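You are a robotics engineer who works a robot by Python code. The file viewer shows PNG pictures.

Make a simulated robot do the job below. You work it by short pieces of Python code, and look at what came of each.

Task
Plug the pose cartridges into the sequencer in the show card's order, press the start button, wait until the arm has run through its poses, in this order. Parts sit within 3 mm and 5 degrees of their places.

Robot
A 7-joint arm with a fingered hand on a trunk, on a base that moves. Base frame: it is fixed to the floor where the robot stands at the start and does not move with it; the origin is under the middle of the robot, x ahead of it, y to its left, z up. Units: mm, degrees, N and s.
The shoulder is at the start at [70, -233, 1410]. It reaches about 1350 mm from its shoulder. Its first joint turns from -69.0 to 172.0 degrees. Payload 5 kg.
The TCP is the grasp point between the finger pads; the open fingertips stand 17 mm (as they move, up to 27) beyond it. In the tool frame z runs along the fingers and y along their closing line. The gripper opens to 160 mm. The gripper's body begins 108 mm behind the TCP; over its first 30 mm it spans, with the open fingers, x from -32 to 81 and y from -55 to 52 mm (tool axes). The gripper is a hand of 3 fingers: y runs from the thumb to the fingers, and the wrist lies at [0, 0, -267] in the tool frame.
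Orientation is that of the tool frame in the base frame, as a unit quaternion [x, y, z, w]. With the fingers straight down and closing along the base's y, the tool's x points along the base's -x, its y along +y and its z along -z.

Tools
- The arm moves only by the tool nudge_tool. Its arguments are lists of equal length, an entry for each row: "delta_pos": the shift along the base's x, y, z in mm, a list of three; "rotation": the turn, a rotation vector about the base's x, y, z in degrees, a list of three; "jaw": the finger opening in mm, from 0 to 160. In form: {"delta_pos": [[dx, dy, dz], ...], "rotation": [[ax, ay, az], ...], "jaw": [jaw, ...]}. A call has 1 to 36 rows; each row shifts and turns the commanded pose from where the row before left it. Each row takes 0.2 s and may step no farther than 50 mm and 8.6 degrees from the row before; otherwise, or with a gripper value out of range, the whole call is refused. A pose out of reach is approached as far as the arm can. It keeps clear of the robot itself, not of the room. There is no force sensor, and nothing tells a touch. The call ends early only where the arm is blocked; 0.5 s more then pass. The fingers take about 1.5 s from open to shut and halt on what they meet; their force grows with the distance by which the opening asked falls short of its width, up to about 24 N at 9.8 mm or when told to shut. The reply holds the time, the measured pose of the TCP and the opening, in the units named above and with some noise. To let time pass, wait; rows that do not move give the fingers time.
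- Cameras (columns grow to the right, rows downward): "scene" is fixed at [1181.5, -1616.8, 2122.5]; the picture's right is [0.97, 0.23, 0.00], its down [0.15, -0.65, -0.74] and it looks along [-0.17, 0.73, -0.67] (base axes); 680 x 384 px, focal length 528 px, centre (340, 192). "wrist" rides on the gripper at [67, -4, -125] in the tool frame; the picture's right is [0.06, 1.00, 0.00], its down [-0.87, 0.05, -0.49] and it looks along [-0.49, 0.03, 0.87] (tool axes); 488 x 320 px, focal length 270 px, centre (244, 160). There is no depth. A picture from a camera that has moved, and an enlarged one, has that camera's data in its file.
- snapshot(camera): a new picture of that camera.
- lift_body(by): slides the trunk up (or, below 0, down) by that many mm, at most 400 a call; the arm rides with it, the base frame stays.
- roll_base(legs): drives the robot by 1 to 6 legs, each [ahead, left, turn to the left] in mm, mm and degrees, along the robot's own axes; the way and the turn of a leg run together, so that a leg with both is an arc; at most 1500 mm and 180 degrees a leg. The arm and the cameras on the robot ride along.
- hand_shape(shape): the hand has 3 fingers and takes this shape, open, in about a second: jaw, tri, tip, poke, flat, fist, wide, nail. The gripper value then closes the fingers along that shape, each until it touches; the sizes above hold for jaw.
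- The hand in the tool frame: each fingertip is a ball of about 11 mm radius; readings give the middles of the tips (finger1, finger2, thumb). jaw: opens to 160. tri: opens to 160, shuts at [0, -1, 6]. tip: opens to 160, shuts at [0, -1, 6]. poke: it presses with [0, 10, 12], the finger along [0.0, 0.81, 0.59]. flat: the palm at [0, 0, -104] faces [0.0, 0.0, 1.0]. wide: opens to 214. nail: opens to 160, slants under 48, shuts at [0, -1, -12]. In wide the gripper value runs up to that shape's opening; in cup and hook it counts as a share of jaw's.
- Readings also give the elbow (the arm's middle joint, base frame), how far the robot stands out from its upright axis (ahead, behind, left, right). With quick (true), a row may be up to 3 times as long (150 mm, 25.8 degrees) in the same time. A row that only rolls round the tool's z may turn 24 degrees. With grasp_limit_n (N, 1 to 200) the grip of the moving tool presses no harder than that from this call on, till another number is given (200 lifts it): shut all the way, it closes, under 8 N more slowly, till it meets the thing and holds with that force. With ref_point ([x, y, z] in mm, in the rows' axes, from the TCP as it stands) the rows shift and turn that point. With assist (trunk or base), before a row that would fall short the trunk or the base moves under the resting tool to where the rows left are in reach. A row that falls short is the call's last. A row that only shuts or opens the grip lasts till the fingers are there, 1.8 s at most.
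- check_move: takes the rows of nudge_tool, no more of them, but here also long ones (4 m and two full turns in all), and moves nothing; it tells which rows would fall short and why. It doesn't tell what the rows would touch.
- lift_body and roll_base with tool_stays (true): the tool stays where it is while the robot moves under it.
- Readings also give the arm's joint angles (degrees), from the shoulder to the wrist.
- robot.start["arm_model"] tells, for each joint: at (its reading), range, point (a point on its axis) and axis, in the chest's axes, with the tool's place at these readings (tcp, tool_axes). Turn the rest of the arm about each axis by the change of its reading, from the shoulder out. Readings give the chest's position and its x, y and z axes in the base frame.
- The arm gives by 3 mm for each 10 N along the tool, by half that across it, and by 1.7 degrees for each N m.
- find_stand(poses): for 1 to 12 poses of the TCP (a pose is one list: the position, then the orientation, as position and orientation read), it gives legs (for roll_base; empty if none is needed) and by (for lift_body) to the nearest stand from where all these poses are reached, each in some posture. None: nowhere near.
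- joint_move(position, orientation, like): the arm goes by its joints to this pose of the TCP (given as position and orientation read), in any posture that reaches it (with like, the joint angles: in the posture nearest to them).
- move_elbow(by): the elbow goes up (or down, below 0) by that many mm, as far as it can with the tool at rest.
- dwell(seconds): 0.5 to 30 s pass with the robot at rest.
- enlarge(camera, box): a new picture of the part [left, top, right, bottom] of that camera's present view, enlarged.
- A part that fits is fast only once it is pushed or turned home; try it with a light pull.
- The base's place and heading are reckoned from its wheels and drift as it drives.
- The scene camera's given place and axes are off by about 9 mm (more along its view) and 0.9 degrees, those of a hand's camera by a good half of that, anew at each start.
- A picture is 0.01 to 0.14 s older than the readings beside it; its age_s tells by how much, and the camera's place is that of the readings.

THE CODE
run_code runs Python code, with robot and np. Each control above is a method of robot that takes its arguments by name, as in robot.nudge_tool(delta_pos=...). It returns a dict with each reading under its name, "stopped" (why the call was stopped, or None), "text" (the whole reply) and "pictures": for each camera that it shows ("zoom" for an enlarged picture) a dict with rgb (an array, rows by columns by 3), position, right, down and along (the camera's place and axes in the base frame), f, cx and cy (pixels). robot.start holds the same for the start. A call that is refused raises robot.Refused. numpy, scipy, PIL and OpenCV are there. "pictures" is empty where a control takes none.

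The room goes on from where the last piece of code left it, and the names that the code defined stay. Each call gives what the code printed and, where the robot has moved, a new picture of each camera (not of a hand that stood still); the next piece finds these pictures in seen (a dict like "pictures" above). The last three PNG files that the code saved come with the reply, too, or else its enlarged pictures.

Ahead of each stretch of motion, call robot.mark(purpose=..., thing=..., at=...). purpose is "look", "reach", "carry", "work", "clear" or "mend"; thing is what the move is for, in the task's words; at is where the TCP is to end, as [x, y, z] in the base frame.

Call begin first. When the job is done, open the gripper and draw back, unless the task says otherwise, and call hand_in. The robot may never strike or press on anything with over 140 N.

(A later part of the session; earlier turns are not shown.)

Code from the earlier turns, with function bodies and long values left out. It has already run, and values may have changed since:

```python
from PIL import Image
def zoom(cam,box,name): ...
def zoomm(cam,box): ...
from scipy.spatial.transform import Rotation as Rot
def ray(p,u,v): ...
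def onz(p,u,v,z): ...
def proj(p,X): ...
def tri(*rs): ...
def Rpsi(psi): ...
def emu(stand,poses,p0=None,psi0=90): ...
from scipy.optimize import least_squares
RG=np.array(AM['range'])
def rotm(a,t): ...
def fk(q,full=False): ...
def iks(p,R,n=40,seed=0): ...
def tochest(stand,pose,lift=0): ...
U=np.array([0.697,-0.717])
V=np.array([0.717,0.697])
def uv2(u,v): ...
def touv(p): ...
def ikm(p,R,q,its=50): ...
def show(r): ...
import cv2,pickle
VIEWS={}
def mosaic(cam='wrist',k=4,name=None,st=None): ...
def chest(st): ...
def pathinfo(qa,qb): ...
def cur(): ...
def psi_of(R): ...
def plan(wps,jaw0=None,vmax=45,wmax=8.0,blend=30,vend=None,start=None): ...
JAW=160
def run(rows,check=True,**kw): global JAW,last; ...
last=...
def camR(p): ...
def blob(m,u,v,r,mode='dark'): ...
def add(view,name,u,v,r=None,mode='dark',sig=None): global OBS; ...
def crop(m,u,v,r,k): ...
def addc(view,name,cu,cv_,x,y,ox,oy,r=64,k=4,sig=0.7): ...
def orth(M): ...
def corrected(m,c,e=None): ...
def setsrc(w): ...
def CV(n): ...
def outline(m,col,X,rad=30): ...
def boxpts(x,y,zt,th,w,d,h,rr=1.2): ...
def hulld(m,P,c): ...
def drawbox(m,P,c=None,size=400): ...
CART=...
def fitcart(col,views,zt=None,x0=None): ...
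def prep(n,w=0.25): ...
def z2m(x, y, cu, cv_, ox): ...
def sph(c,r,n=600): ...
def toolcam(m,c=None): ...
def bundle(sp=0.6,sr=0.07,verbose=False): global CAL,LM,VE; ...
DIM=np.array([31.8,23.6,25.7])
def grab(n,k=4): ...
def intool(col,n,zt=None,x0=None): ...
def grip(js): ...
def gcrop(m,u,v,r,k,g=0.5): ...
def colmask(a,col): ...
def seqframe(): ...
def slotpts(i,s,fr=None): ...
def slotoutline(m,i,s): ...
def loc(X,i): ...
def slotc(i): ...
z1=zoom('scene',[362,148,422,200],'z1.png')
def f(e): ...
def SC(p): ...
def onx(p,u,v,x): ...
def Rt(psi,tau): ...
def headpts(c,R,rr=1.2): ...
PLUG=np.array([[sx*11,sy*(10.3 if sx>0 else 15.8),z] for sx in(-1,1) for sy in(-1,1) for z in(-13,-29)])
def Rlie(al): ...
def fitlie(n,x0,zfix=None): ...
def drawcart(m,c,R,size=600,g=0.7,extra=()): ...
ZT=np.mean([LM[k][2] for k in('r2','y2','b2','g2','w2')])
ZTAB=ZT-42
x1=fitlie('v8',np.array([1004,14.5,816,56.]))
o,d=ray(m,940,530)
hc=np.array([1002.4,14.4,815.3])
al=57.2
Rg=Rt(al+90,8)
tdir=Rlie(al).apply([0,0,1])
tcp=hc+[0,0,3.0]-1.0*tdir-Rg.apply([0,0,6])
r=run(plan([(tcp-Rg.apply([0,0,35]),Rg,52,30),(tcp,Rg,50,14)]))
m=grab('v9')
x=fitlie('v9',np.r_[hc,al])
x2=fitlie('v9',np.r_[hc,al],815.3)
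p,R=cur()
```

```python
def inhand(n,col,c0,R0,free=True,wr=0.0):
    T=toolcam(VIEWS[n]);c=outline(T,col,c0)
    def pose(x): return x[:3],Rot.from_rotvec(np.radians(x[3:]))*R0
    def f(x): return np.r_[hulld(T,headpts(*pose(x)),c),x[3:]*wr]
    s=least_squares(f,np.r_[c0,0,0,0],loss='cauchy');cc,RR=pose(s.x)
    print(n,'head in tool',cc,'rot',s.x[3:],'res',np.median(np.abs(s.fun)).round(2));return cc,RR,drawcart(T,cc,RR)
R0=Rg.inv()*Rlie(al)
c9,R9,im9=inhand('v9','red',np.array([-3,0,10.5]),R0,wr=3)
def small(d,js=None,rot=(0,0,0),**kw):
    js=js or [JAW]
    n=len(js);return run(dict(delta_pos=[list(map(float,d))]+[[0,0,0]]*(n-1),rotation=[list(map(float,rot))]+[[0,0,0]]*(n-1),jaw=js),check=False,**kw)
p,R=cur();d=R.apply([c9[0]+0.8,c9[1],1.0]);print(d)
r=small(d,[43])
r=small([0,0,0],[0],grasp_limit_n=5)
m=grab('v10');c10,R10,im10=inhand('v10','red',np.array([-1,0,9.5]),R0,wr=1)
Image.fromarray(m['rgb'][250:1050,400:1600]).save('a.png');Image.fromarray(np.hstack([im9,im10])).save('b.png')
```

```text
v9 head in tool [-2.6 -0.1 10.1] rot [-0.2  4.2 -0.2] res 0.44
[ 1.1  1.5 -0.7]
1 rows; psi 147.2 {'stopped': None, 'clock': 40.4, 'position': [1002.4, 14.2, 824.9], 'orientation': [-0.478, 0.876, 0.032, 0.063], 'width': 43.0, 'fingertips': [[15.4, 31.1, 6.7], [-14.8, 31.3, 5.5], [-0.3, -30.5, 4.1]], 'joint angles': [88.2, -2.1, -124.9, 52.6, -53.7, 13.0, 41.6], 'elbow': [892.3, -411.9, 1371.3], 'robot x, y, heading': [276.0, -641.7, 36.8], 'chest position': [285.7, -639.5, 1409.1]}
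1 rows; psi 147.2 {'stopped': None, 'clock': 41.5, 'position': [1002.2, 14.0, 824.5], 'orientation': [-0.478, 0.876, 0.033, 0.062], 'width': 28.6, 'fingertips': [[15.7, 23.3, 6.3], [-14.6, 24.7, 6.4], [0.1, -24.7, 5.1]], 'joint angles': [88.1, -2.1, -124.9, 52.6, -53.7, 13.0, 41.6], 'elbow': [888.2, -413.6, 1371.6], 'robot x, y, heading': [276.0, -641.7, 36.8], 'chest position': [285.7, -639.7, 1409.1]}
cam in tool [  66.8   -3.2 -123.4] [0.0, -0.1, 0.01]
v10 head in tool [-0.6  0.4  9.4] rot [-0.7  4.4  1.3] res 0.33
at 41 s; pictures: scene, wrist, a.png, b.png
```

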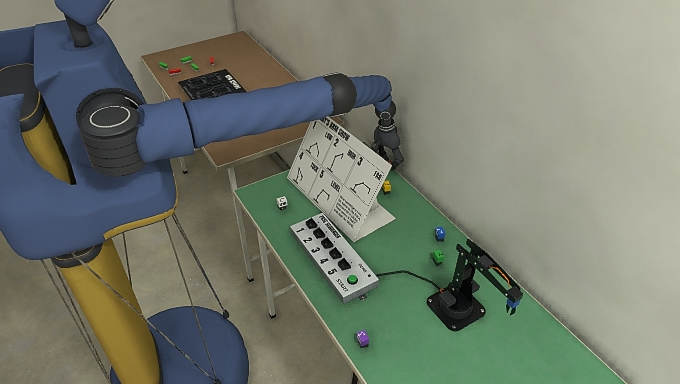

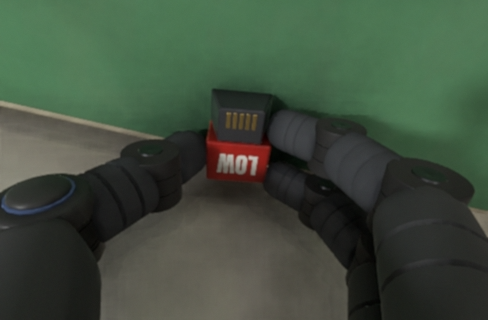

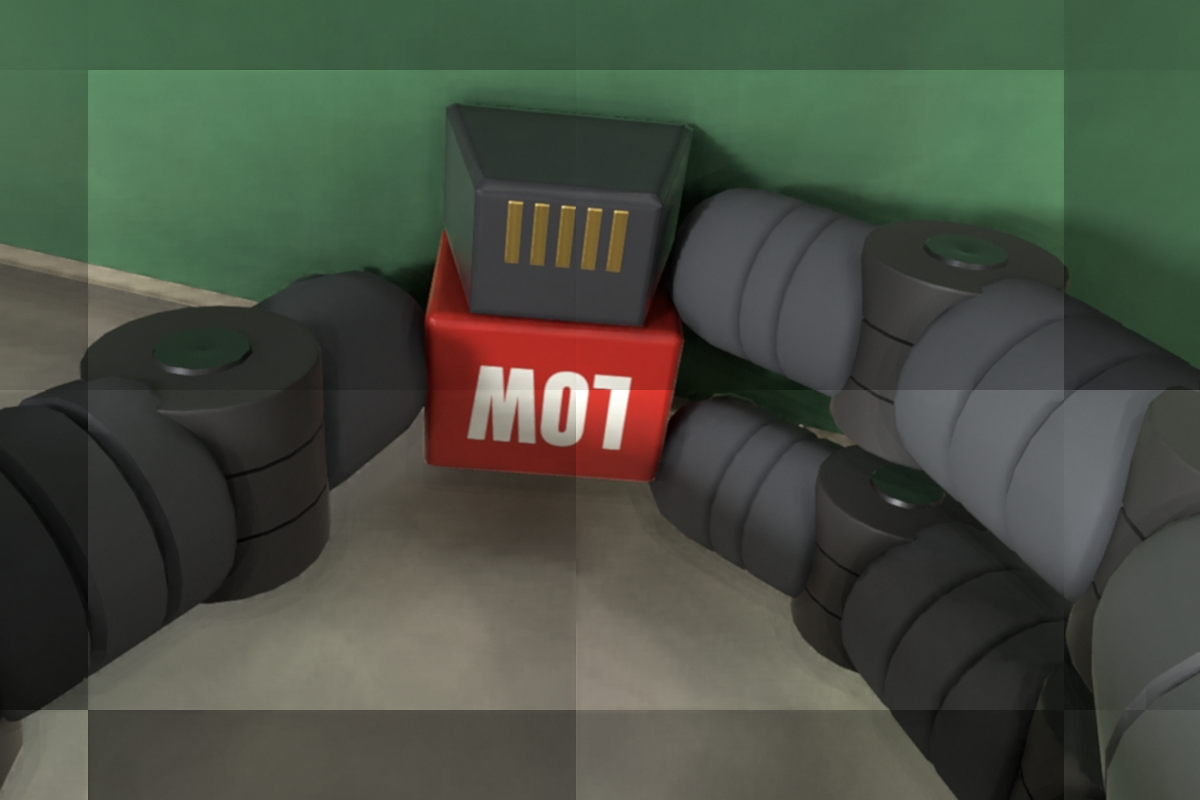

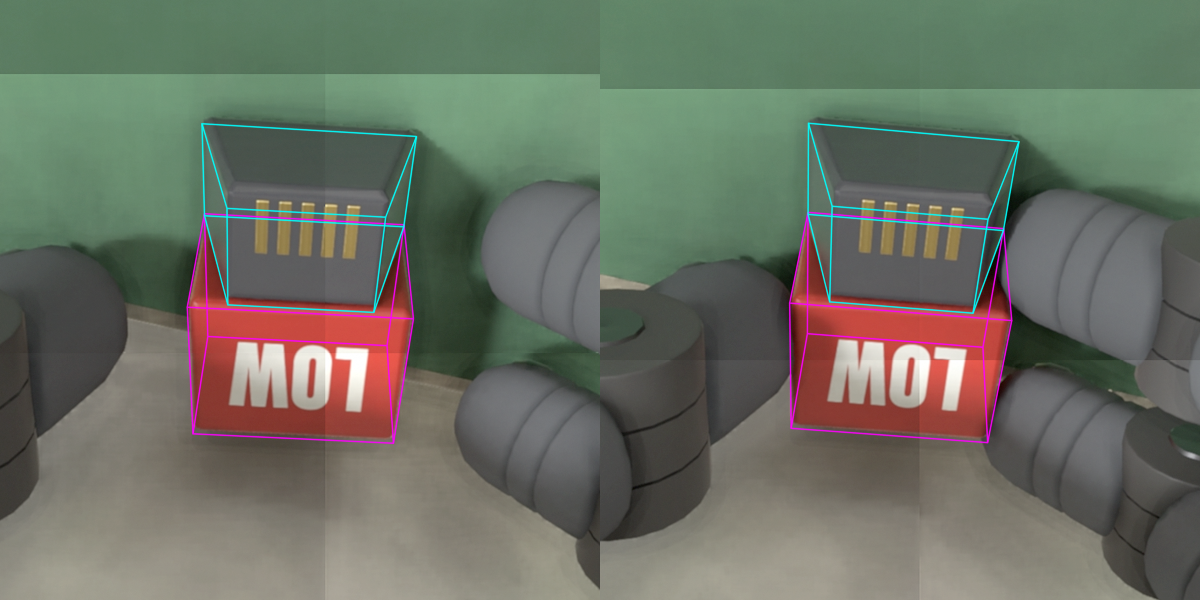

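```python
p,R=cur();V3=np.r_[V,0];U3=np.r_[U,0]
tg=p+[0,0,10]-50*V3
robot.mark(purpose='mend',thing='LOW cartridge: away from the table edge',at=tg.tolist())
r=run(plan([(p+[0,0,5]-3*V3,Rg,0,8),(tg,Rg,0,20)],blend=20))
m=grab('v11');c11,R11,im11=inhand('v11','red',c10,R0,wr=1)
Image.fromarray(np.hstack([VIEWS['v10']['rgb'][300:850,650:1300],m['rgb'][300:850,650:1300]])).save('a.png')
```

```text
5 rows; psi 147.2 {'stopped': None, 'clock': 42.6, 'position': [966.0, -20.5, 834.0], 'orientation': [-0.478, 0.876, 0.032, 0.065], 'width': 28.7, 'fingertips': [[15.7, 23.3, 6.3], [-14.6, 24.7, 6.4], [0.1, -24.7, 5.1]], 'joint angles': [90.1, 2.6, -122.2, 65.2, -54.5, 6.5, 46.5], 'elbow': [918.1, -447.9, 1391.7], 'robot x, y, heading': [276.0, -641.7, 36.8], 'chest position': [283.8, -640.0, 1411.2]}
cam in tool [  67.1   -3.9 -125.1] [-0.04, 0.07, 0.04]
v11 head in tool [-0.9  0.4  9.4] rot [-0.3  4.1  2. ] res 0.32
at 43 s; pictures: scene, wrist, a.png
```

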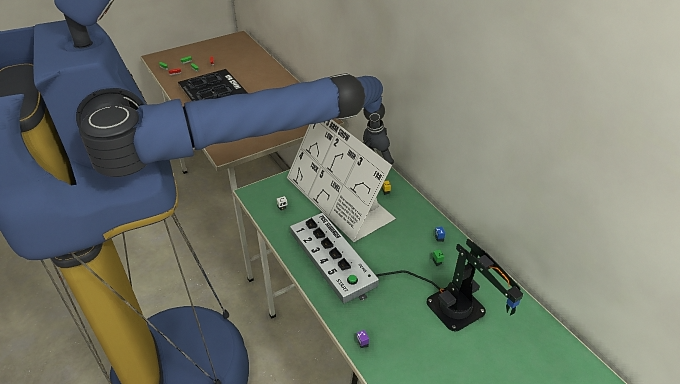

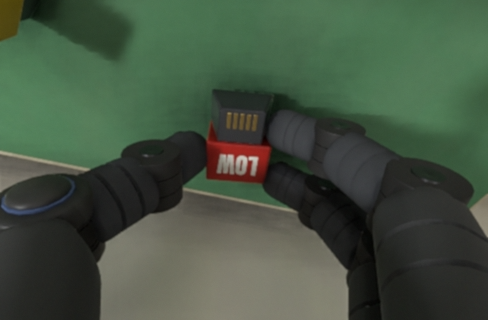

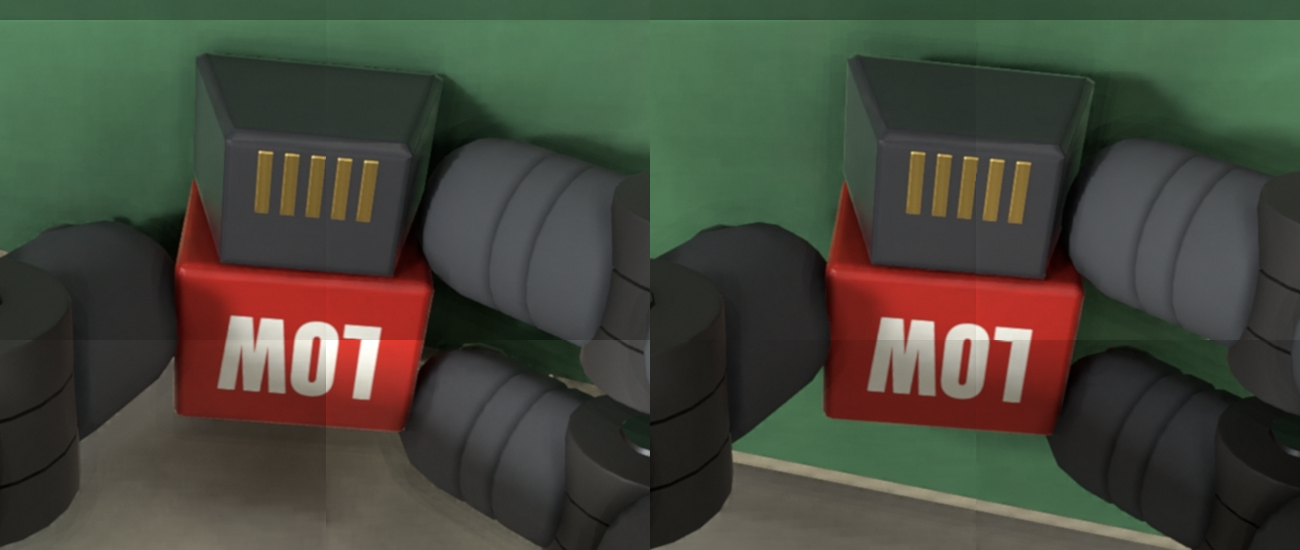

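```python
cp,cR=chest(last)
def posture(p,R,q=None,pr=True):
    q,e=ikm(cR.T@(np.array(p)-cp),cR.T@R.as_matrix(),last['joint angles'] if q is None else q,60)
    P,_,pts,axs=fk(q,True);W=pts@cR.T+cp
    if pr: print(np.round(q).astype(int),'e%.0f'%e,'elbow',np.r_[touv(W[3]),W[3][2]].round(),'J5',np.r_[touv(W[4]),W[4][2]].round(),'J6',np.r_[touv(W[5]),W[5][2]].round())
    return q
W=uv2(540,370)
for a in (35,45,57):
    print(a);q=posture([*W,825],Rt(a+90,8));q=posture([*W,870],Rt(a+180,0),q);q=posture([*W,825],Rt(a-90,18),q);q=posture([*W,850],Rt(a-90,-30),q);q=posture([*W,835],Rt(a-90,-70),q)
print('slots')
for i in (1,2,5):
    for ps,ta in[(225,25),(225,-25),(45,25),(45,-25)]:
        print(i,ps,ta,end=' ');posture(slotc(i)+[0,0,22],Rt(ps,ta),np.r_[100,35,-118,110,-60,0,(230-ps)*0.85])
for c in('yellow','blue','green','white'):
    for o in(0,180):
        for ta in(25,-25):
            ps=(CART[c][3]+o)%360;print(c,'B' if o==0 else 'A',ta,round(ps),end=' ');posture(CART[c][:3]-[0,0,8],Rt(ps,ta),np.r_[95,20,-118,80,-60,10,(190-ps)*0.85])
```

```text
35
[  87   43 -114   93  -58  -10   50] e0 elbow [ 778.   31. 1374.] J5 [ 544.  331. 1183.] J6 [ 534.  333. 1089.]
[  94   40 -120   90  -62    3  -38] e0 elbow [ 754.   57. 1425.] J5 [ 536.  366. 1231.] J6 [ 540.  370. 1137.]
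[  92   27 -129   70  -67   27 -137] e0 elbow [ 662.  128. 1402.] J5 [ 522.  455. 1168.] J6 [ 553.  451. 1079.]
[  79   53 -106  107  -46  -36 -135] e0 elbow [ 834.  -50. 1332.] J5 [ 557.  228. 1166.] J6 [ 519.  238. 1081.]
[  83   39 -147  106   64  -59 -172] e147 elbow [ 760.   41. 1325.] J5 [540. 106. 966.] J6 [468. 166. 972.]
45
[  86   44 -113   93  -58   -9   40] e0 elbow [ 783.   25. 1371.] J5 [ 552.  329. 1183.] J6 [ 541.  333. 1089.]
[  94   40 -120   90  -62    3  -48] e0 elbow [ 754.   57. 1425.] J5 [ 536.  366. 1231.] J6 [ 540.  370. 1137.]
[  92   26 -130   70  -68   26 -145] e0 elbow [ 649.  135. 1407.] J5 [ 505.  456. 1167.] J6 [ 539.  452. 1079.]
[  82   55 -110  107  -39  -31 -148] e0 elbow [ 844.  -62. 1349.] J5 [ 583.  219. 1164.] J6 [ 542.  237. 1081.]
[  83   44 -147  105   58  -45 -172] e129 elbow [ 794.    5. 1329.] J5 [589.  92. 966.] J6 [521. 157. 961.]
57
[  86   45 -113   92  -57   -7   26] e0 elbow [ 787.   20. 1369.] J5 [ 561.  329. 1182.] J6 [ 548.  334. 1089.]
[  94   40 -120   90  -62    3  -60] e0 elbow [ 754.   57. 1425.] J5 [ 536.  366. 1231.] J6 [ 540.  370. 1137.]
[  93   24 -133   71  -67   24 -155] e0 elbow [ 636.  143. 1416.] J5 [ 486.  453. 1166.] J6 [ 522.  450. 1079.]
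[  88   55 -120  106  -31  -22 -159] e0 elbow [ 847.  -61. 1384.] J5 [ 609.  215. 1163.] J6 [ 569.  240. 1081.]
[  83   49 -147  103   52  -29 -172] e114 elbow [ 820.  -27. 1338.] J5 [641.  91. 970.] J6 [579. 160. 956.]
slots
1 225 25 [  80   52 -106  121  -50   -4  -35] e0 elbow [ 830.  -41. 1338.] J5 [ 482.  161. 1199.] J6 [ 439.  155. 1115.]
1 225 -25 [ 101    7 -135  118  -71   -5    8] e0 elbow [ 476.  195. 1496.] J5 [ 173.  160. 1199.] J6 [ 214.  152. 1115.]
1 45 25 [  95   12 -126  117  -81   -9  172] e75 elbow [ 524.  189. 1439.] J5 [ 173.  166. 1199.] J6 [ 214.  152. 1115.]
1 45 -25 [  78   52 -103  121  -52   -4  144] e0 elbow [ 831.  -47. 1325.] J5 [ 482.  161. 1198.] J6 [ 439.  155. 1115.]
2 225 25 [  80   57 -106  119  -51    0  -41] e0 elbow [ 854.  -80. 1345.] J5 [ 532.  157. 1200.] J6 [ 492.  156. 1115.]
2 225 -25 [ 101   13 -135  119  -72   -9    4] e0 elbow [ 534.  181. 1493.] J5 [ 226.  167. 1199.] J6 [ 267.  153. 1115.]
2 45 25 [  96   17 -128  119  -80  -11  172] e56 elbow [ 571.  172. 1449.] J5 [ 227.  171. 1198.] J6 [ 267.  153. 1115.]
2 45 -25 [  79   57 -104  119  -52   -1  139] e0 elbow [ 855.  -84. 1338.] J5 [ 533.  158. 1200.] J6 [ 492.  156. 1115.]
5 225 25 [  82   68 -107  112  -54    9  -57] e0 elbow [ 898. -176. 1368.] J5 [ 679.  151. 1205.] J6 [ 651.  159. 1115.]
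5 225 -25 [ 101   33 -136  119  -75  -17  -13] e0 elbow [ 705.   94. 1475.] J5 [ 393.  183. 1199.] J6 [ 426.  156. 1115.]
5 45 25 [ 100   33 -134  119  -76  -18  167] e0 elbow [ 712.   90. 1467.] J5 [ 394.  183. 1199.] J6 [ 426.  156. 1115.]
5 45 -25 [  81   68 -106  112  -55    9  123] e0 elbow [ 899. -177. 1366.] J5 [ 680.  151. 1205.] J6 [ 652.  159. 1115.]
yellow B 25 26 [  87   -9 -133   44  -80   17  154] e0 elbow [ 326.  208. 1355.] J5 [ 120.  523. 1156.] J6 [ 174.  532. 1079.]
yellow B -25 26 [ 75  28 -93  75 -55   4 145] e0 elbow [ 660.  108. 1273.] J5 [ 421.  444. 1166.] J6 [ 388.  461. 1079.]
yellow A 25 206 [  81   27 -106   76  -47    9  -29] e0 elbow [ 656.  123. 1323.] J5 [ 415.  438. 1167.] J6 [ 388.  461. 1079.]
yellow A -25 206 [  88   -9 -135   45  -79   19  -25] e0 elbow [ 322.  209. 1361.] J5 [ 119.  520. 1154.] J6 [ 174.  532. 1079.]
blue B 25 206 [  82   37 -110   59  -50   27  -50] e0 elbow [ 735.   67. 1338.] J5 [ 678.  454. 1169.] J6 [ 681.  482. 1079.]
blue B -25 206 [  87   10 -131   44  -76   10  -42] e0 elbow [ 509.  191. 1355.] J5 [ 416.  557. 1159.] J6 [ 467.  553. 1079.]
blue A 25 26 [  87   10 -130   44  -77    9  137] e0 elbow [ 510.  190. 1354.] J5 [ 417.  558. 1159.] J6 [ 467.  553. 1079.]
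blue A -25 26 [  81   38 -107   59  -52   26  128] e0 elbow [ 736.   65. 1330.] J5 [ 679.  456. 1170.] J6 [ 681.  482. 1079.]
green B 25 31 [  90   24 -128   64  -74    0  138] e0 elbow [ 633.  145. 1391.] J5 [ 506.  483. 1165.] J6 [ 545.  473. 1080.]
green B -25 31 [  83   45 -110   64  -53   28  120] e0 elbow [ 791.   12. 1346.] J5 [ 759.  399. 1171.] J6 [ 764.  421. 1080.]
green A 25 211 [  83   45 -111   64  -52   29  -59] e0 elbow [ 791.   13. 1349.] J5 [ 758.  398. 1171.] J6 [ 764.  421. 1080.]
green A -25 211 [  91   24 -129   64  -73    0  -42] e0 elbow [ 631.  146. 1393.] J5 [ 505.  482. 1165.] J6 [ 544.  473. 1080.]
white B 25 308 [  91   13 -122  105  -60   18  -92] e0 elbow [ 533.  187. 1397.] J5 [ 175.  246. 1173.] J6 [ 175.  234. 1080.]
white B -25 308 [  92    1 -131  127  -69  -43  -54] e0 elbow [ 415.  210. 1410.] J5 [ 117.   32. 1164.] J6 [ 152.   10. 1080.]
white A 25 128 [  92    1 -131  127  -70  -43  126] e0 elbow [ 416.  210. 1409.] J5 [ 117.   32. 1164.] J6 [ 152.   10. 1080.]
white A -25 128 [  91   13 -122  105  -60   18   88] e0 elbow [ 533.  187. 1396.] J5 [ 176.  246. 1173.] J6 [ 175.  234. 1080.]
at 43 s; pictures: none, as the robot has not moved
```

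```python
def best(p,R,n=14):
    Q=iks(cR.T@(np.array(p)-cp),cR.T@R.as_matrix(),n)
    sd=[np.r_[90,45,-115,100,j5,j6,j7] for j5 in(-30,30) for j6 in(-60,0,60) for j7 in(-120,0,120)]
    out=[]
    for q in sd:
        q,e=ikm(cR.T@(np.array(p)-cp),cR.T@R.as_matrix(),q,30)
        if e<2 and q[1]<90 and q[2]<0: out.append((np.minimum(q-RG[:,0],RG[:,1]-q).min(),q))
    return max(out,key=lambda o:o[0]) if out else None
for a in range(-30,181,20):
    for nm,R in(('up',Rt(a-90,-70)),('down',Rt(a+90,60))):
        b=best([*W,835],R,0)
        if b:
            P,_,pts,axs=fk(b[1],True);Wp=pts@cR.T+cp
            print(a,nm,round(b[0]),np.round(b[1]).astype(int),'J5',np.r_[touv(Wp[4]),Wp[4][2]].round(),'J6',np.r_[touv(Wp[5]),Wp[5][2]].round())
        else: print(a,nm,None)
```

```text
-30 up 4 [ 16 -19  -3  82  77  -6  76] J5 [210. 279. 949.] J6 [299. 302. 926.]
-30 down 3 [  18  -20    0   86   79  -15 -111] J5 [228. 291. 994.] J6 [318. 307. 968.]
-10 up 17 [  7  -6 -15  95  67 -22  75] J5 [255. 176. 924.] J6 [337. 223. 926.]
-10 down 14 [  44   40  -75  102  -23 -101   39] J5 [ 431.  202. 1010.] J6 [353. 235. 968.]
10 up 23 [  74   37 -121  104  -50  -92  -93] J5 [ 422.  189. 1014.] J6 [399. 163. 926.]
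10 down 34 [  73   42 -113  107  -50  -81   80] J5 [ 442.  198. 1055.] J6 [410. 179. 968.]
30 up 35 [ 28  51 -75 107  47 -46 137] J5 [508.  40. 905.] J6 [478. 127. 926.]
30 down 34 [  62   55 -112  110   29  -60   -8] J5 [550.  81. 983.] J6 [483. 146. 968.]
50 up 28 [ 18  56 -57 106  19 -24 144] J5 [606.  36. 934.] J6 [565. 121. 926.]
50 down 36 [  63   61 -111  108   20  -35  -12] J5 [623.  74. 998.] J6 [563. 140. 968.]
70 up 37 [  5  49 -26 100 -15  -2 135] J5 [690.  65. 956.] J6 [649. 144. 926.]
70 down 41 [  62   64 -106  103   11  -10  -18] J5 [ 690.   94. 1011.] J6 [641. 162. 968.]
90 up 40 [ 18  55 -38  90 -25  19 132] J5 [759. 127. 978.] J6 [720. 195. 926.]
90 down 50 [ 46  64 -78  94 -12  14 -33] J5 [ 745.  144. 1025.] J6 [706. 209. 968.]
110 up 47 [ 38  55 -58  76 -37  41 122] J5 [ 800.  217. 1000.] J6 [769. 267. 926.]
110 down 59 [ 58  59 -88  82 -23  35 -45] J5 [ 778.  221. 1040.] J6 [751. 275. 968.]
130 up 44 [  66   49 -103   63  -26   66  122] J5 [ 797.  305. 1008.] J6 [790. 352. 926.]
130 down 46 [  69   50 -101   68  -38   55  -64] J5 [ 780.  319. 1056.] J6 [770. 353. 968.]
150 up 20 [  75   34 -127   45  -29   90  108] J5 [ 759.  402. 1011.] J6 [781. 438. 926.]
150 down 23 [  79   35 -124   49  -51   77  -89] J5 [ 736.  424. 1058.] J6 [762. 433. 968.]
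170 up 6 [  73   24 -141   30    0  109  123] J5 [727. 446. 986.] J6 [743. 517. 926.]
170 down 11 [  72   27 -136   32   49  104   -9] J5 [758. 416. 970.] J6 [727. 505. 968.]
at 43 s; pictures: none, as the robot has not moved
```

```python
W=uv2(595,378);AL=18
Rl=Rt(AL+90-2,8);tl=np.r_[W,815.3+0.3]-Rl.apply(c11);print(tl)
robot.mark(purpose='mend',thing='LOW cartridge: lay it on the free patch for a new grip',at=tl.tolist())
r=run(plan([(np.r_[uv2(175,538),888],Rt(145,8),0,35),(np.r_[uv2(490,540),890],Rt(130,8),0),(tl+[0,0,50],Rl,0),(tl+[0,0,3],Rl,0,20)]))
if r:
    m=grab('v12');c12,R12,im12=inhand('v12','red',c11,R0,wr=1)
    Image.fromarray(m['rgb']).save('a.png')
```

```text
[1151.8 -439.2  824.8]
17 rows; psi 105.9 {'stopped': None, 'clock': 46.9, 'position': [1151.9, -437.8, 827.5], 'orientation': [-0.138, 0.988, 0.012, 0.065], 'width': 28.6, 'fingertips': [[15.7, 23.3, 6.3], [-14.6, 24.7, 6.4], [0.1, -24.7, 5.1]], 'joint angles': [92.9, 42.3, -123.4, 91.0, -55.6, -5.7, 69.4], 'elbow': [1035.4, -810.7, 1412.0], 'robot x, y, heading': [276.0, -641.8, 36.8], 'chest position': [286.3, -644.6, 1411.3]}
cam in tool [  66.    -5.3 -124.7] [0.02, -0.12, 0.02]
v12 head in tool [-1.2  0.3  9.6] rot [0.1 0.7 2.3] res 0.33
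at 47 s; pictures: scene, wrist, a.png
```

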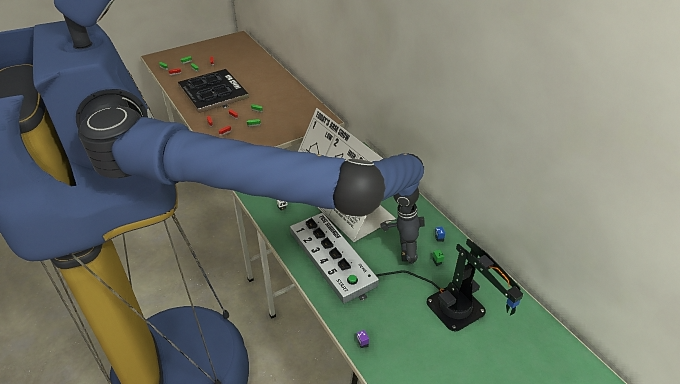

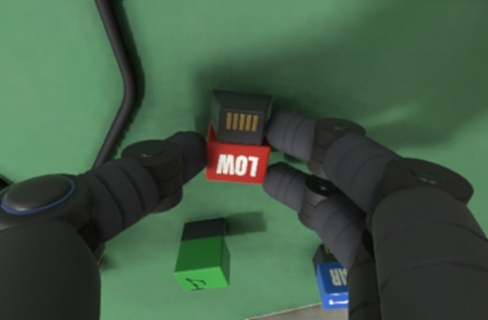

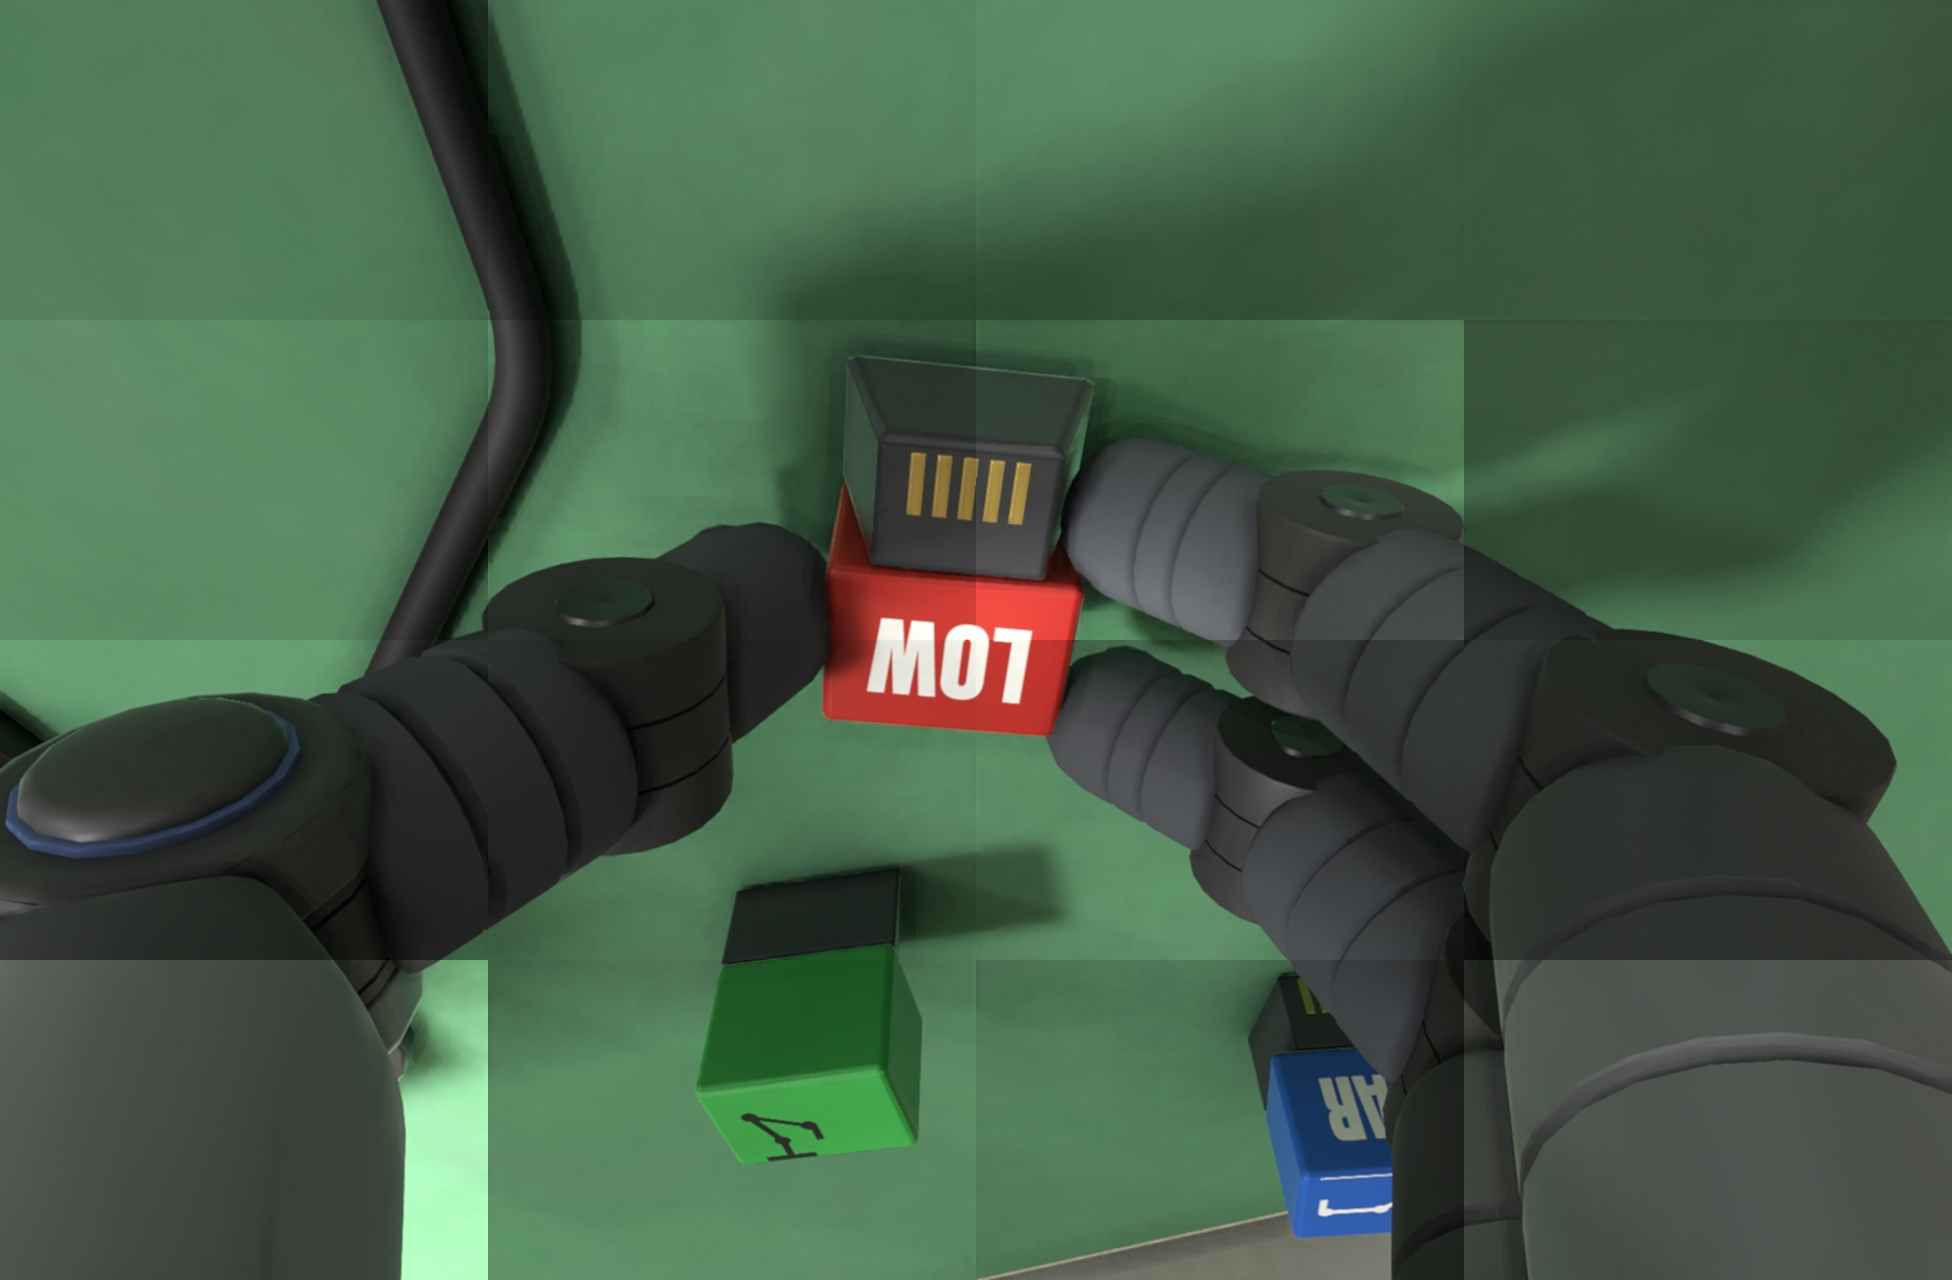

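```python
for n,(x,y) in dict(g1=(781,1140),g2=(750,1118),g3=(810,1126)).items(): add('v12',n,x,y,sig=1.5)
add('v12','b3',1325,1208,sig=2);bundle()
p,R=cur();hw=p+R.apply(c12);print('head',hw,LM['g2'])
robot.mark(purpose='mend',thing='LOW cartridge: lay it on the free patch for a new grip',at=(p-[0,0,3]).tolist())
r=small([0,0,-3.0],[0,0])
r=small([0,0,0],[50])
p,R=cur();m=grab('v13');xl=fitlie('v13',np.r_[hw[:2],815,AL],ZT-42+11.8)
Rg=Rt(xl[3]-90,18);tg=xl[:3]+[0,0,4.2]-Rg.apply([0,0,6])
robot.mark(purpose='mend',thing='LOW cartridge: new grip from its top side',at=tg.tolist())
r=run(plan([(p+[0,0,36],R,52,25),(np.r_[xl[:2],868],Rt(197,4),52),(tg-Rg.apply([0,0,40]),Rg,52)],blend=24))
if r:
    m=grab('v14');xl=fitlie('v14',xl,ZT-42+11.8);Image.fromarray(m['rgb']).save('a.png')
```

```text
cal [ 1.74 -1.98  2.77  0.02  0.58  0.15  0.  ] sd [0.64 0.71 1.54 0.08 0.09 0.1  0.  ] rms 0.25 cost 12.2
head [1154.2 -436.8  818.1] [1245.4 -441.4  844.7]
2 rows; psi 105.8 {'stopped': None, 'clock': 47.6, 'position': [1153.0, -439.5, 825.3], 'orientation': [-0.137, 0.988, 0.013, 0.066], 'width': 28.6, 'fingertips': [[15.7, 23.3, 6.3], [-14.6, 24.7, 6.4], [0.1, -24.7, 5.1]], 'joint angles': [91.3, 43.0, -120.7, 90.7, -57.1, -6.7, 68.4], 'elbow': [1033.0, -816.7, 1401.1], 'robot x, y, heading': [276.0, -641.7, 36.8], 'chest position': [286.7, -643.1, 1408.4]}
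1 rows; psi 105.9 {'stopped': None, 'clock': 48.9, 'position': [1152.7, -439.3, 825.4], 'orientation': [-0.138, 0.988, 0.011, 0.065], 'width': 48.8, 'fingertips': [[15.4, 34.7, 6.1], [-14.9, 34.5, 7.6], [-0.3, -37.1, 5.6]], 'joint angles': [91.3, 43.0, -120.7, 90.7, -57.1, -6.7, 68.4], 'elbow': [1038.4, -815.7, 1397.3], 'robot x, y, heading': [276.0, -641.7, 36.8], 'chest position': [286.4, -642.8, 1408.4]}
cam in tool [  67.9   -2.8 -124.3] [-0.04, 0.0, 0.09]
v13 [1156.  -438.2  813.7   13.2] 0.34
25 rows; psi 283.3 {'stopped': None, 'clock': 54.5, 'position': [1171.2, -434.3, 862.8], 'orientation': [0.981, 0.115, -0.157, 0.017], 'width': 50.6, 'fingertips': [[14.6, 36.3, 6.2], [-15.0, 35.6, 6.9], [0.7, -39.1, 4.5]], 'joint angles': [94.8, 31.9, -129.2, 66.7, -66.9, 33.0, -122.1], 'elbow': [1031.1, -709.1, 1420.9], 'robot x, y, heading': [276.0, -641.8, 36.8], 'chest position': [285.4, -643.3, 1403.1]}
cam in tool [  66.2   -5.6 -123.5] [0.03, -0.05, -0.01]
v14 [1155.9 -436.6  813.6   13.3] 0.59
at 55 s; pictures: scene, wrist, a.png
```

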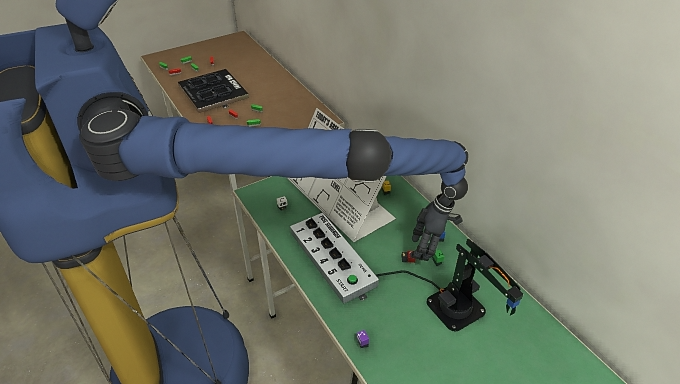

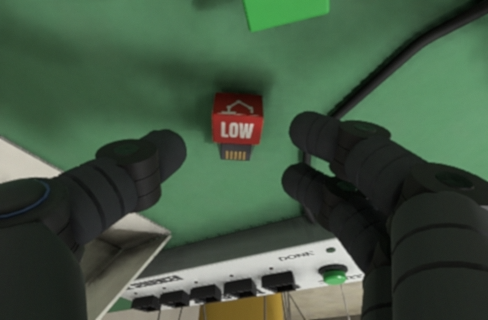

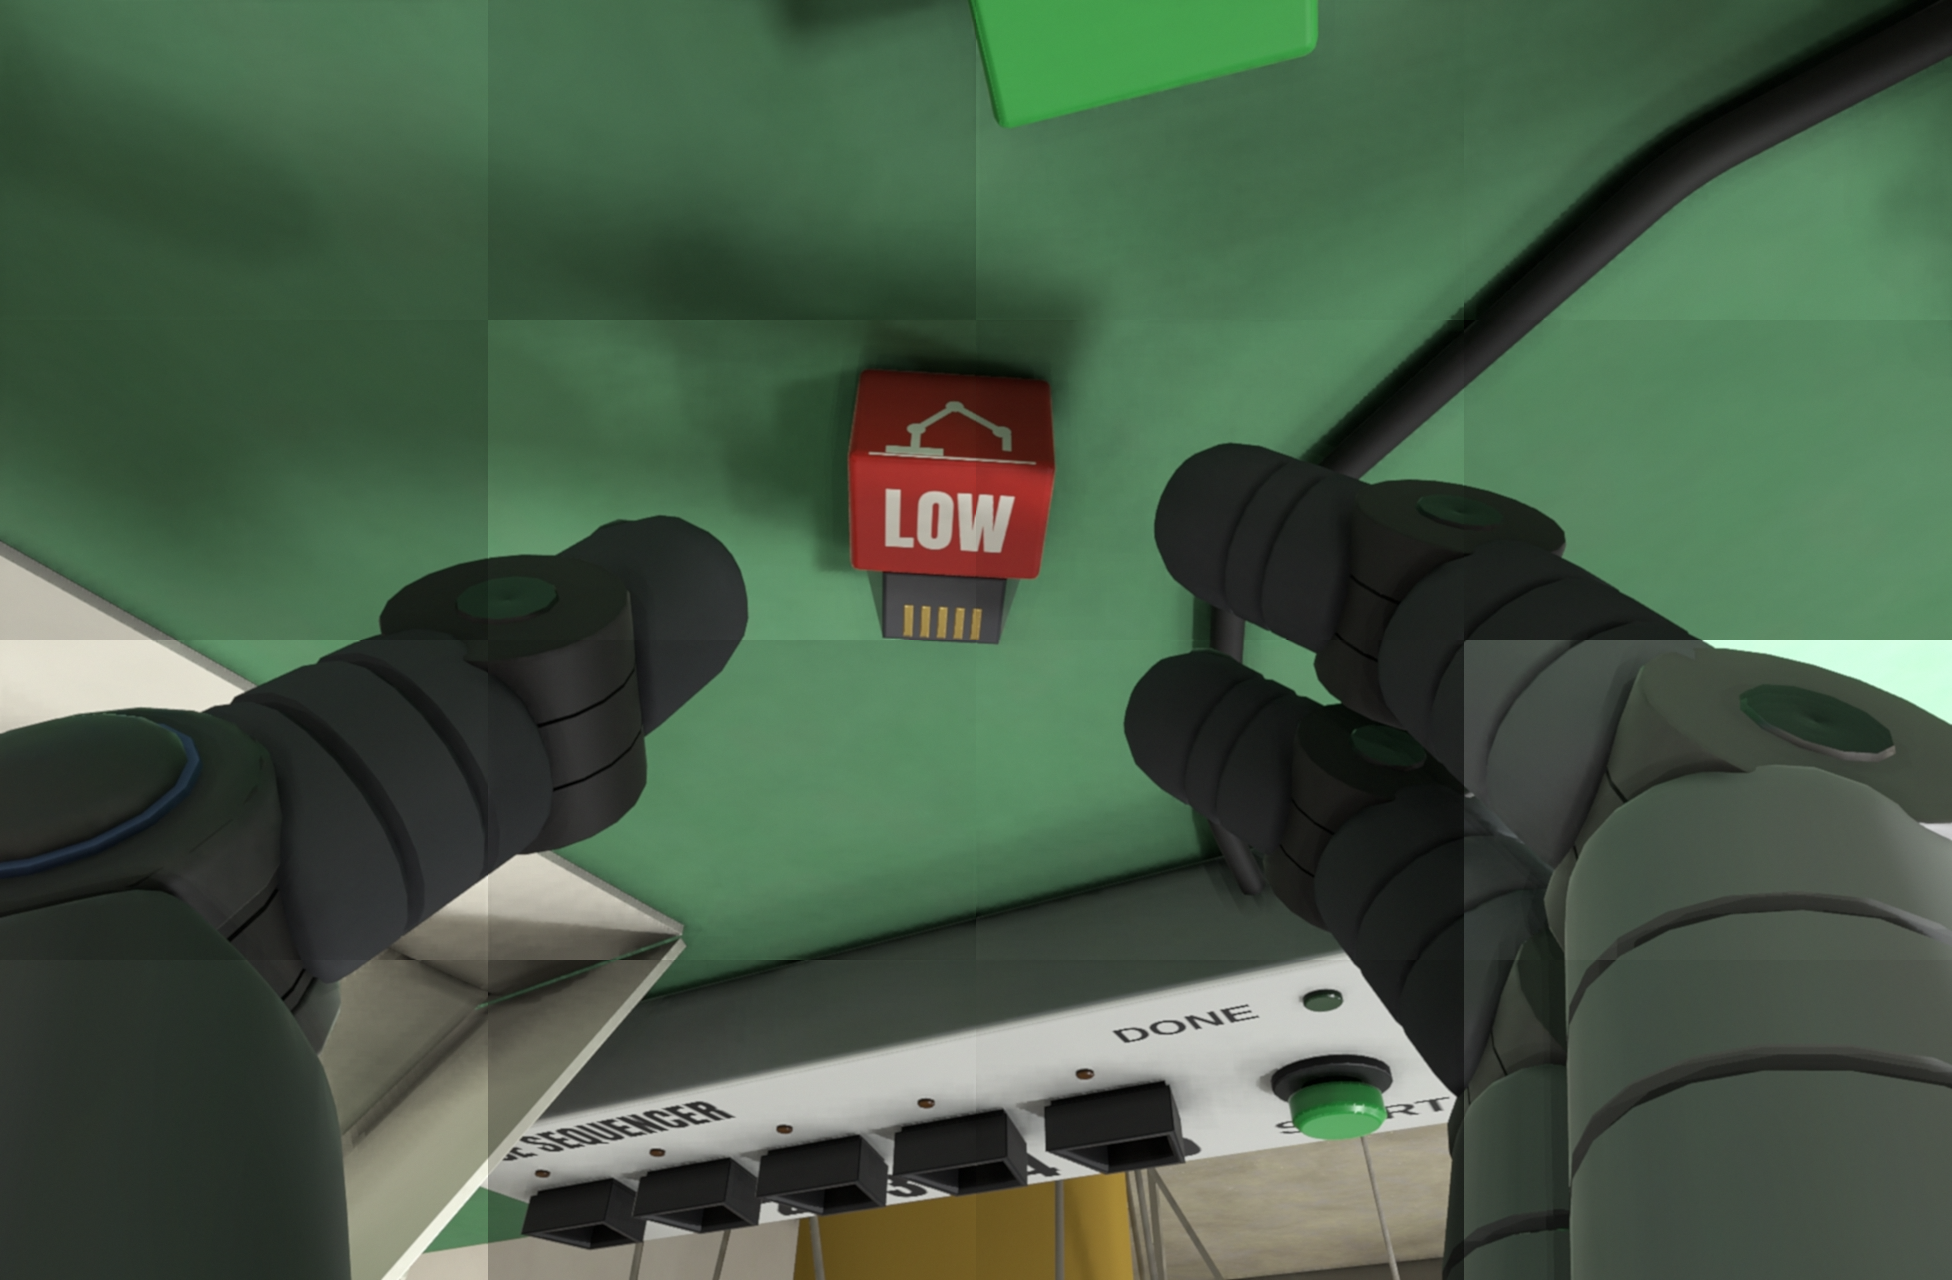

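```python
for n,(u,v) in dict(L1=(542,1173.5),L2=(657,1153),L3=(784,1129),L4=(926,1103),L5=(1084.5,1074),done=(1323,1000)).items(): add('v14',n,u,v,sig=1.5)
add('v14','btn',1338,1125,sig=2);add('v14','cardBR',683,938,sig=2.5)
bundle(verbose=True);ZT=np.mean([LM[k][2] for k in('r2','y2','b2','g2','w2')]);print(ZT,LM['L3'],LM['btn'],LM['cardBR'])
for n in('v13','v14'):
    x=fitlie(n,xl.copy());x=fitlie(n,xl.copy(),ZT-42+11.8)
c14,R14,im=inhand('v14','red',np.array([0,0,50.]),Rg.inv()*Rlie(xl[3]),wr=300)
p,R=cur();print(p+R.apply(c14))
```

```text
cal [ 2.04 -1.96  3.04  0.01  0.61  0.16  0.  ] sd [0.51 0.69 1.25 0.07 0.08 0.08 0.  ] rms 0.28 cost 15.7
v1 [-0.51  0.2   0.33  0.03  0.04  0.02]
v12 [ 0.29 -0.02  0.06  0.01 -0.01 -0.02]
v14 [ 0.05 -0.38 -0.2  -0.01 -0.02  0.04]
v2 [ 0.22 -0.27  0.03 -0.04 -0.02 -0.02]
v3 [ 0.14  0.6  -0.23  0.1  -0.    0.01]
v4 [ 0.02 -0.98 -0.1  -0.05 -0.   -0.  ]
v5 [-0.2   0.77  0.13  0.02  0.    0.01]
v7 [-0.04  0.02 -0.02  0.    0.01 -0.03]
844.5613889595373 [ 901.  -455.6  837.8] [ 995.6 -599.6  850.1] [ 956.7 -411.6  804.9]
v13 [1156.1 -437.8  813.5   13.2] 0.34
v13 [1156.1 -437.8  813.5   13.2] 0.34
v14 [1155.9 -437.5  813.2   13.3] 0.6
v14 [1155.9 -437.5  813.2   13.3] 0.59
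v14 head in tool [ 1.   0.2 51.2] rot [-0. -0.  0.] res 0.65
[1156.6 -437.9  813.9]
at 55 s; pictures: none, as the robot has not moved
```

```python
hc=np.array([1156.2,-437.7,813.7]);al=13.3;Rg=Rt(al-90,18);tdir=Rlie(al).apply([0,0,1])
tcp=hc+[0,0,4.4]-0.7*tdir-Rg.apply([0,0,6]);want=Rg.inv().apply(hc-tcp);print(tcp,want)
robot.mark(purpose='mend',thing='LOW cartridge: new grip from its top side',at=tcp.tolist())
r=run(plan([(tcp,Rg,46,15)],blend=20))
m=grab('v15');R0=Rg.inv()*Rlie(al);c15,R15,im=inhand('v15','red',want,R0,wr=300)
Image.fromarray(m['rgb'][250:1050,400:1600]).save('a.png');Image.fromarray(im).save('b.png')
```

```text
[1157.3 -437.4  823.8] [ 2. -0. 10.]
4 rows; psi 283.2 {'stopped': None, 'clock': 55.8, 'position': [1157.6, -439.1, 824.3], 'orientation': [0.981, 0.113, -0.157, 0.019], 'width': 46.0, 'fingertips': [[14.9, 34.3, 5.6], [-14.7, 33.8, 6.7], [-0.4, -35.2, 5.1]], 'joint angles': [90.2, 32.5, -125.6, 66.2, -66.8, 28.9, -122.3], 'elbow': [1026.7, -714.6, 1388.1], 'robot x, y, heading': [276.0, -641.7, 36.8], 'chest position': [286.8, -642.5, 1409.8]}
cam in tool [  63.4   -6.1 -123.5] [-0.02, 0.07, -0.03]
v15 head in tool [ 3.8 -0.8 10.3] rot [ 0.  0. -0.] res 0.52
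at 56 s; pictures: scene, wrist, a.png, b.png
```

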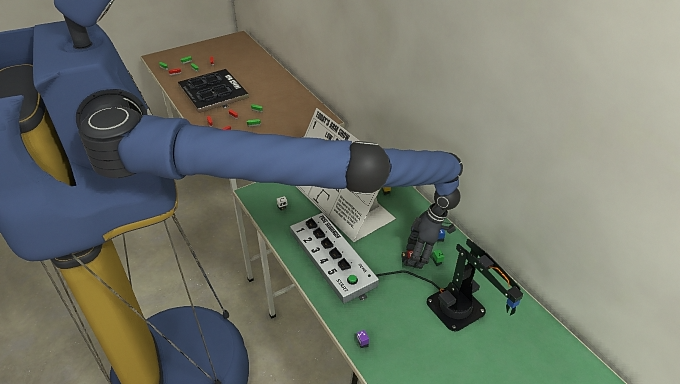

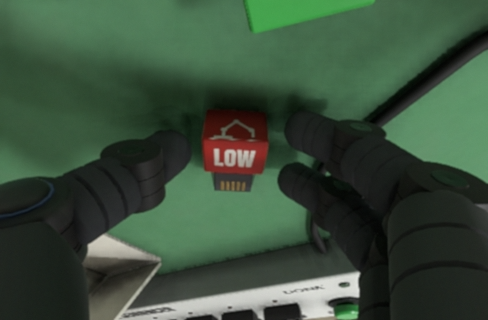

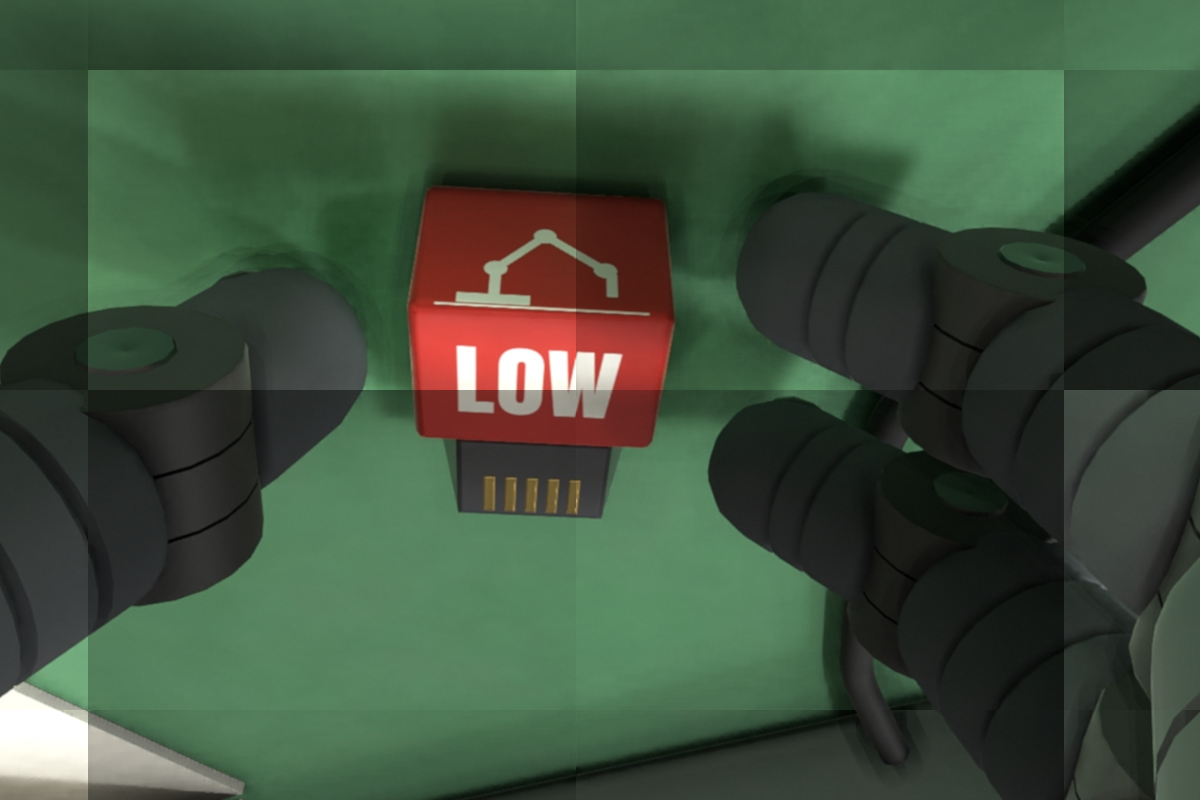

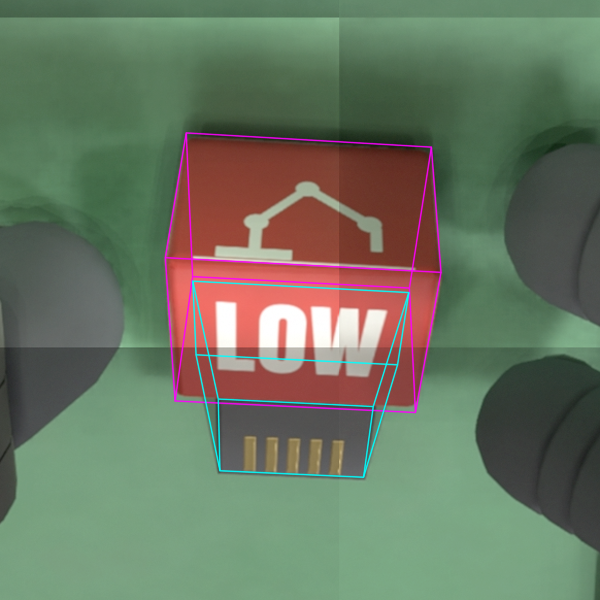

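```python
p,R=cur();d=R.apply([1.5,-0.7,0]);d[2]=0
r=small(d,[41]);r=small([0,0,0],[0],grasp_limit_n=5)
m=grab('v16');c16,R16,im=inhand('v16','red',want,R0,wr=3)
Image.fromarray(m['rgb'][250:1050,400:1600]).save('a.png');Image.fromarray(im).save('b.png')
p,R=cur();A2=20
Rup=Rot.from_euler('z',A2+180,degrees=True)     # cartridge upright, name toward A2+180
Rh=Rup*R0.inv();hcu=np.r_[uv2(603,385),801.8+29.1];tu=hcu-Rh.apply(c16);print(tu,psi_of(Rh),Rh.apply([0,0,1]))
rows=plan([(p+[0,0,22],R,0,20),(tu+[0,0,32],Rh,0),(tu+[0,0,6],Rh,0,15)],blend=24)
print(len(rows['jaw']),robot.check_move(**rows)['text'])
cp,cR=chest(last);posture(tu,Rh,[74,37,-121,104,-50,-85,-93])
```

```text
1 rows; psi 283.1 {'stopped': None, 'clock': 56.5, 'position': [1157.5, -436.6, 822.1], 'orientation': [0.981, 0.112, -0.156, 0.022], 'width': 41.2, 'fingertips': [[14.9, 30.8, 4.8], [-15.4, 29.8, 6.5], [0.2, -30.9, 3.1]], 'joint angles': [90.1, 32.1, -125.7, 65.7, -67.0, 29.1, -122.3], 'elbow': [1033.1, -711.7, 1388.8], 'robot x, y, heading': [276.0, -641.8, 36.8], 'chest position': [286.4, -643.2, 1410.2]}
1 rows; psi 283.1 {'stopped': None, 'clock': 57.6, 'position': [1158.5, -437.7, 822.8], 'orientation': [0.981, 0.112, -0.155, 0.022], 'width': 29.4, 'fingertips': [[15.7, 25.0, 6.7], [-14.4, 25.2, 6.7], [-0.1, -27.8, 5.6]], 'joint angles': [90.2, 32.1, -125.8, 65.7, -67.0, 29.0, -122.3], 'elbow': [1029.7, -713.7, 1388.8], 'robot x, y, heading': [276.0, -641.7, 36.8], 'chest position': [286.0, -643.6, 1410.2]}
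cam in tool [  64.7   -4.5 -125.2] [0.04, -0.04, -0.1]
v16 head in tool [ 1.8 -0.2 10.2] rot [1.  6.3 1.1] res 0.43
[1154.8 -442.7  832.4] 290.0 [ 0.9  0.3 -0.3]
16 would fall short: row 13 (row 13: joint 3, 7 at its end (1 is at the shoulder); short by 1.0 mm and 3.0 degrees; another posture of the arm reaches the last pose; with assist the robot looks for a place from which the rows are in reach)
fingertips at the last pose, as now bent (base frame): [[1173.0, -461.0, 850.0], [1165.0, -464.0, 821.0], [1149.0, -414.0, 836.0]]
[  96   19 -147  107  -42  -82  -65] e210 elbow [ 598.  162. 1434.] J5 [ 360.  216. 1085.] J6 [367. 198. 993.]
at 58 s; pictures: scene, wrist, a.png, b.png
```

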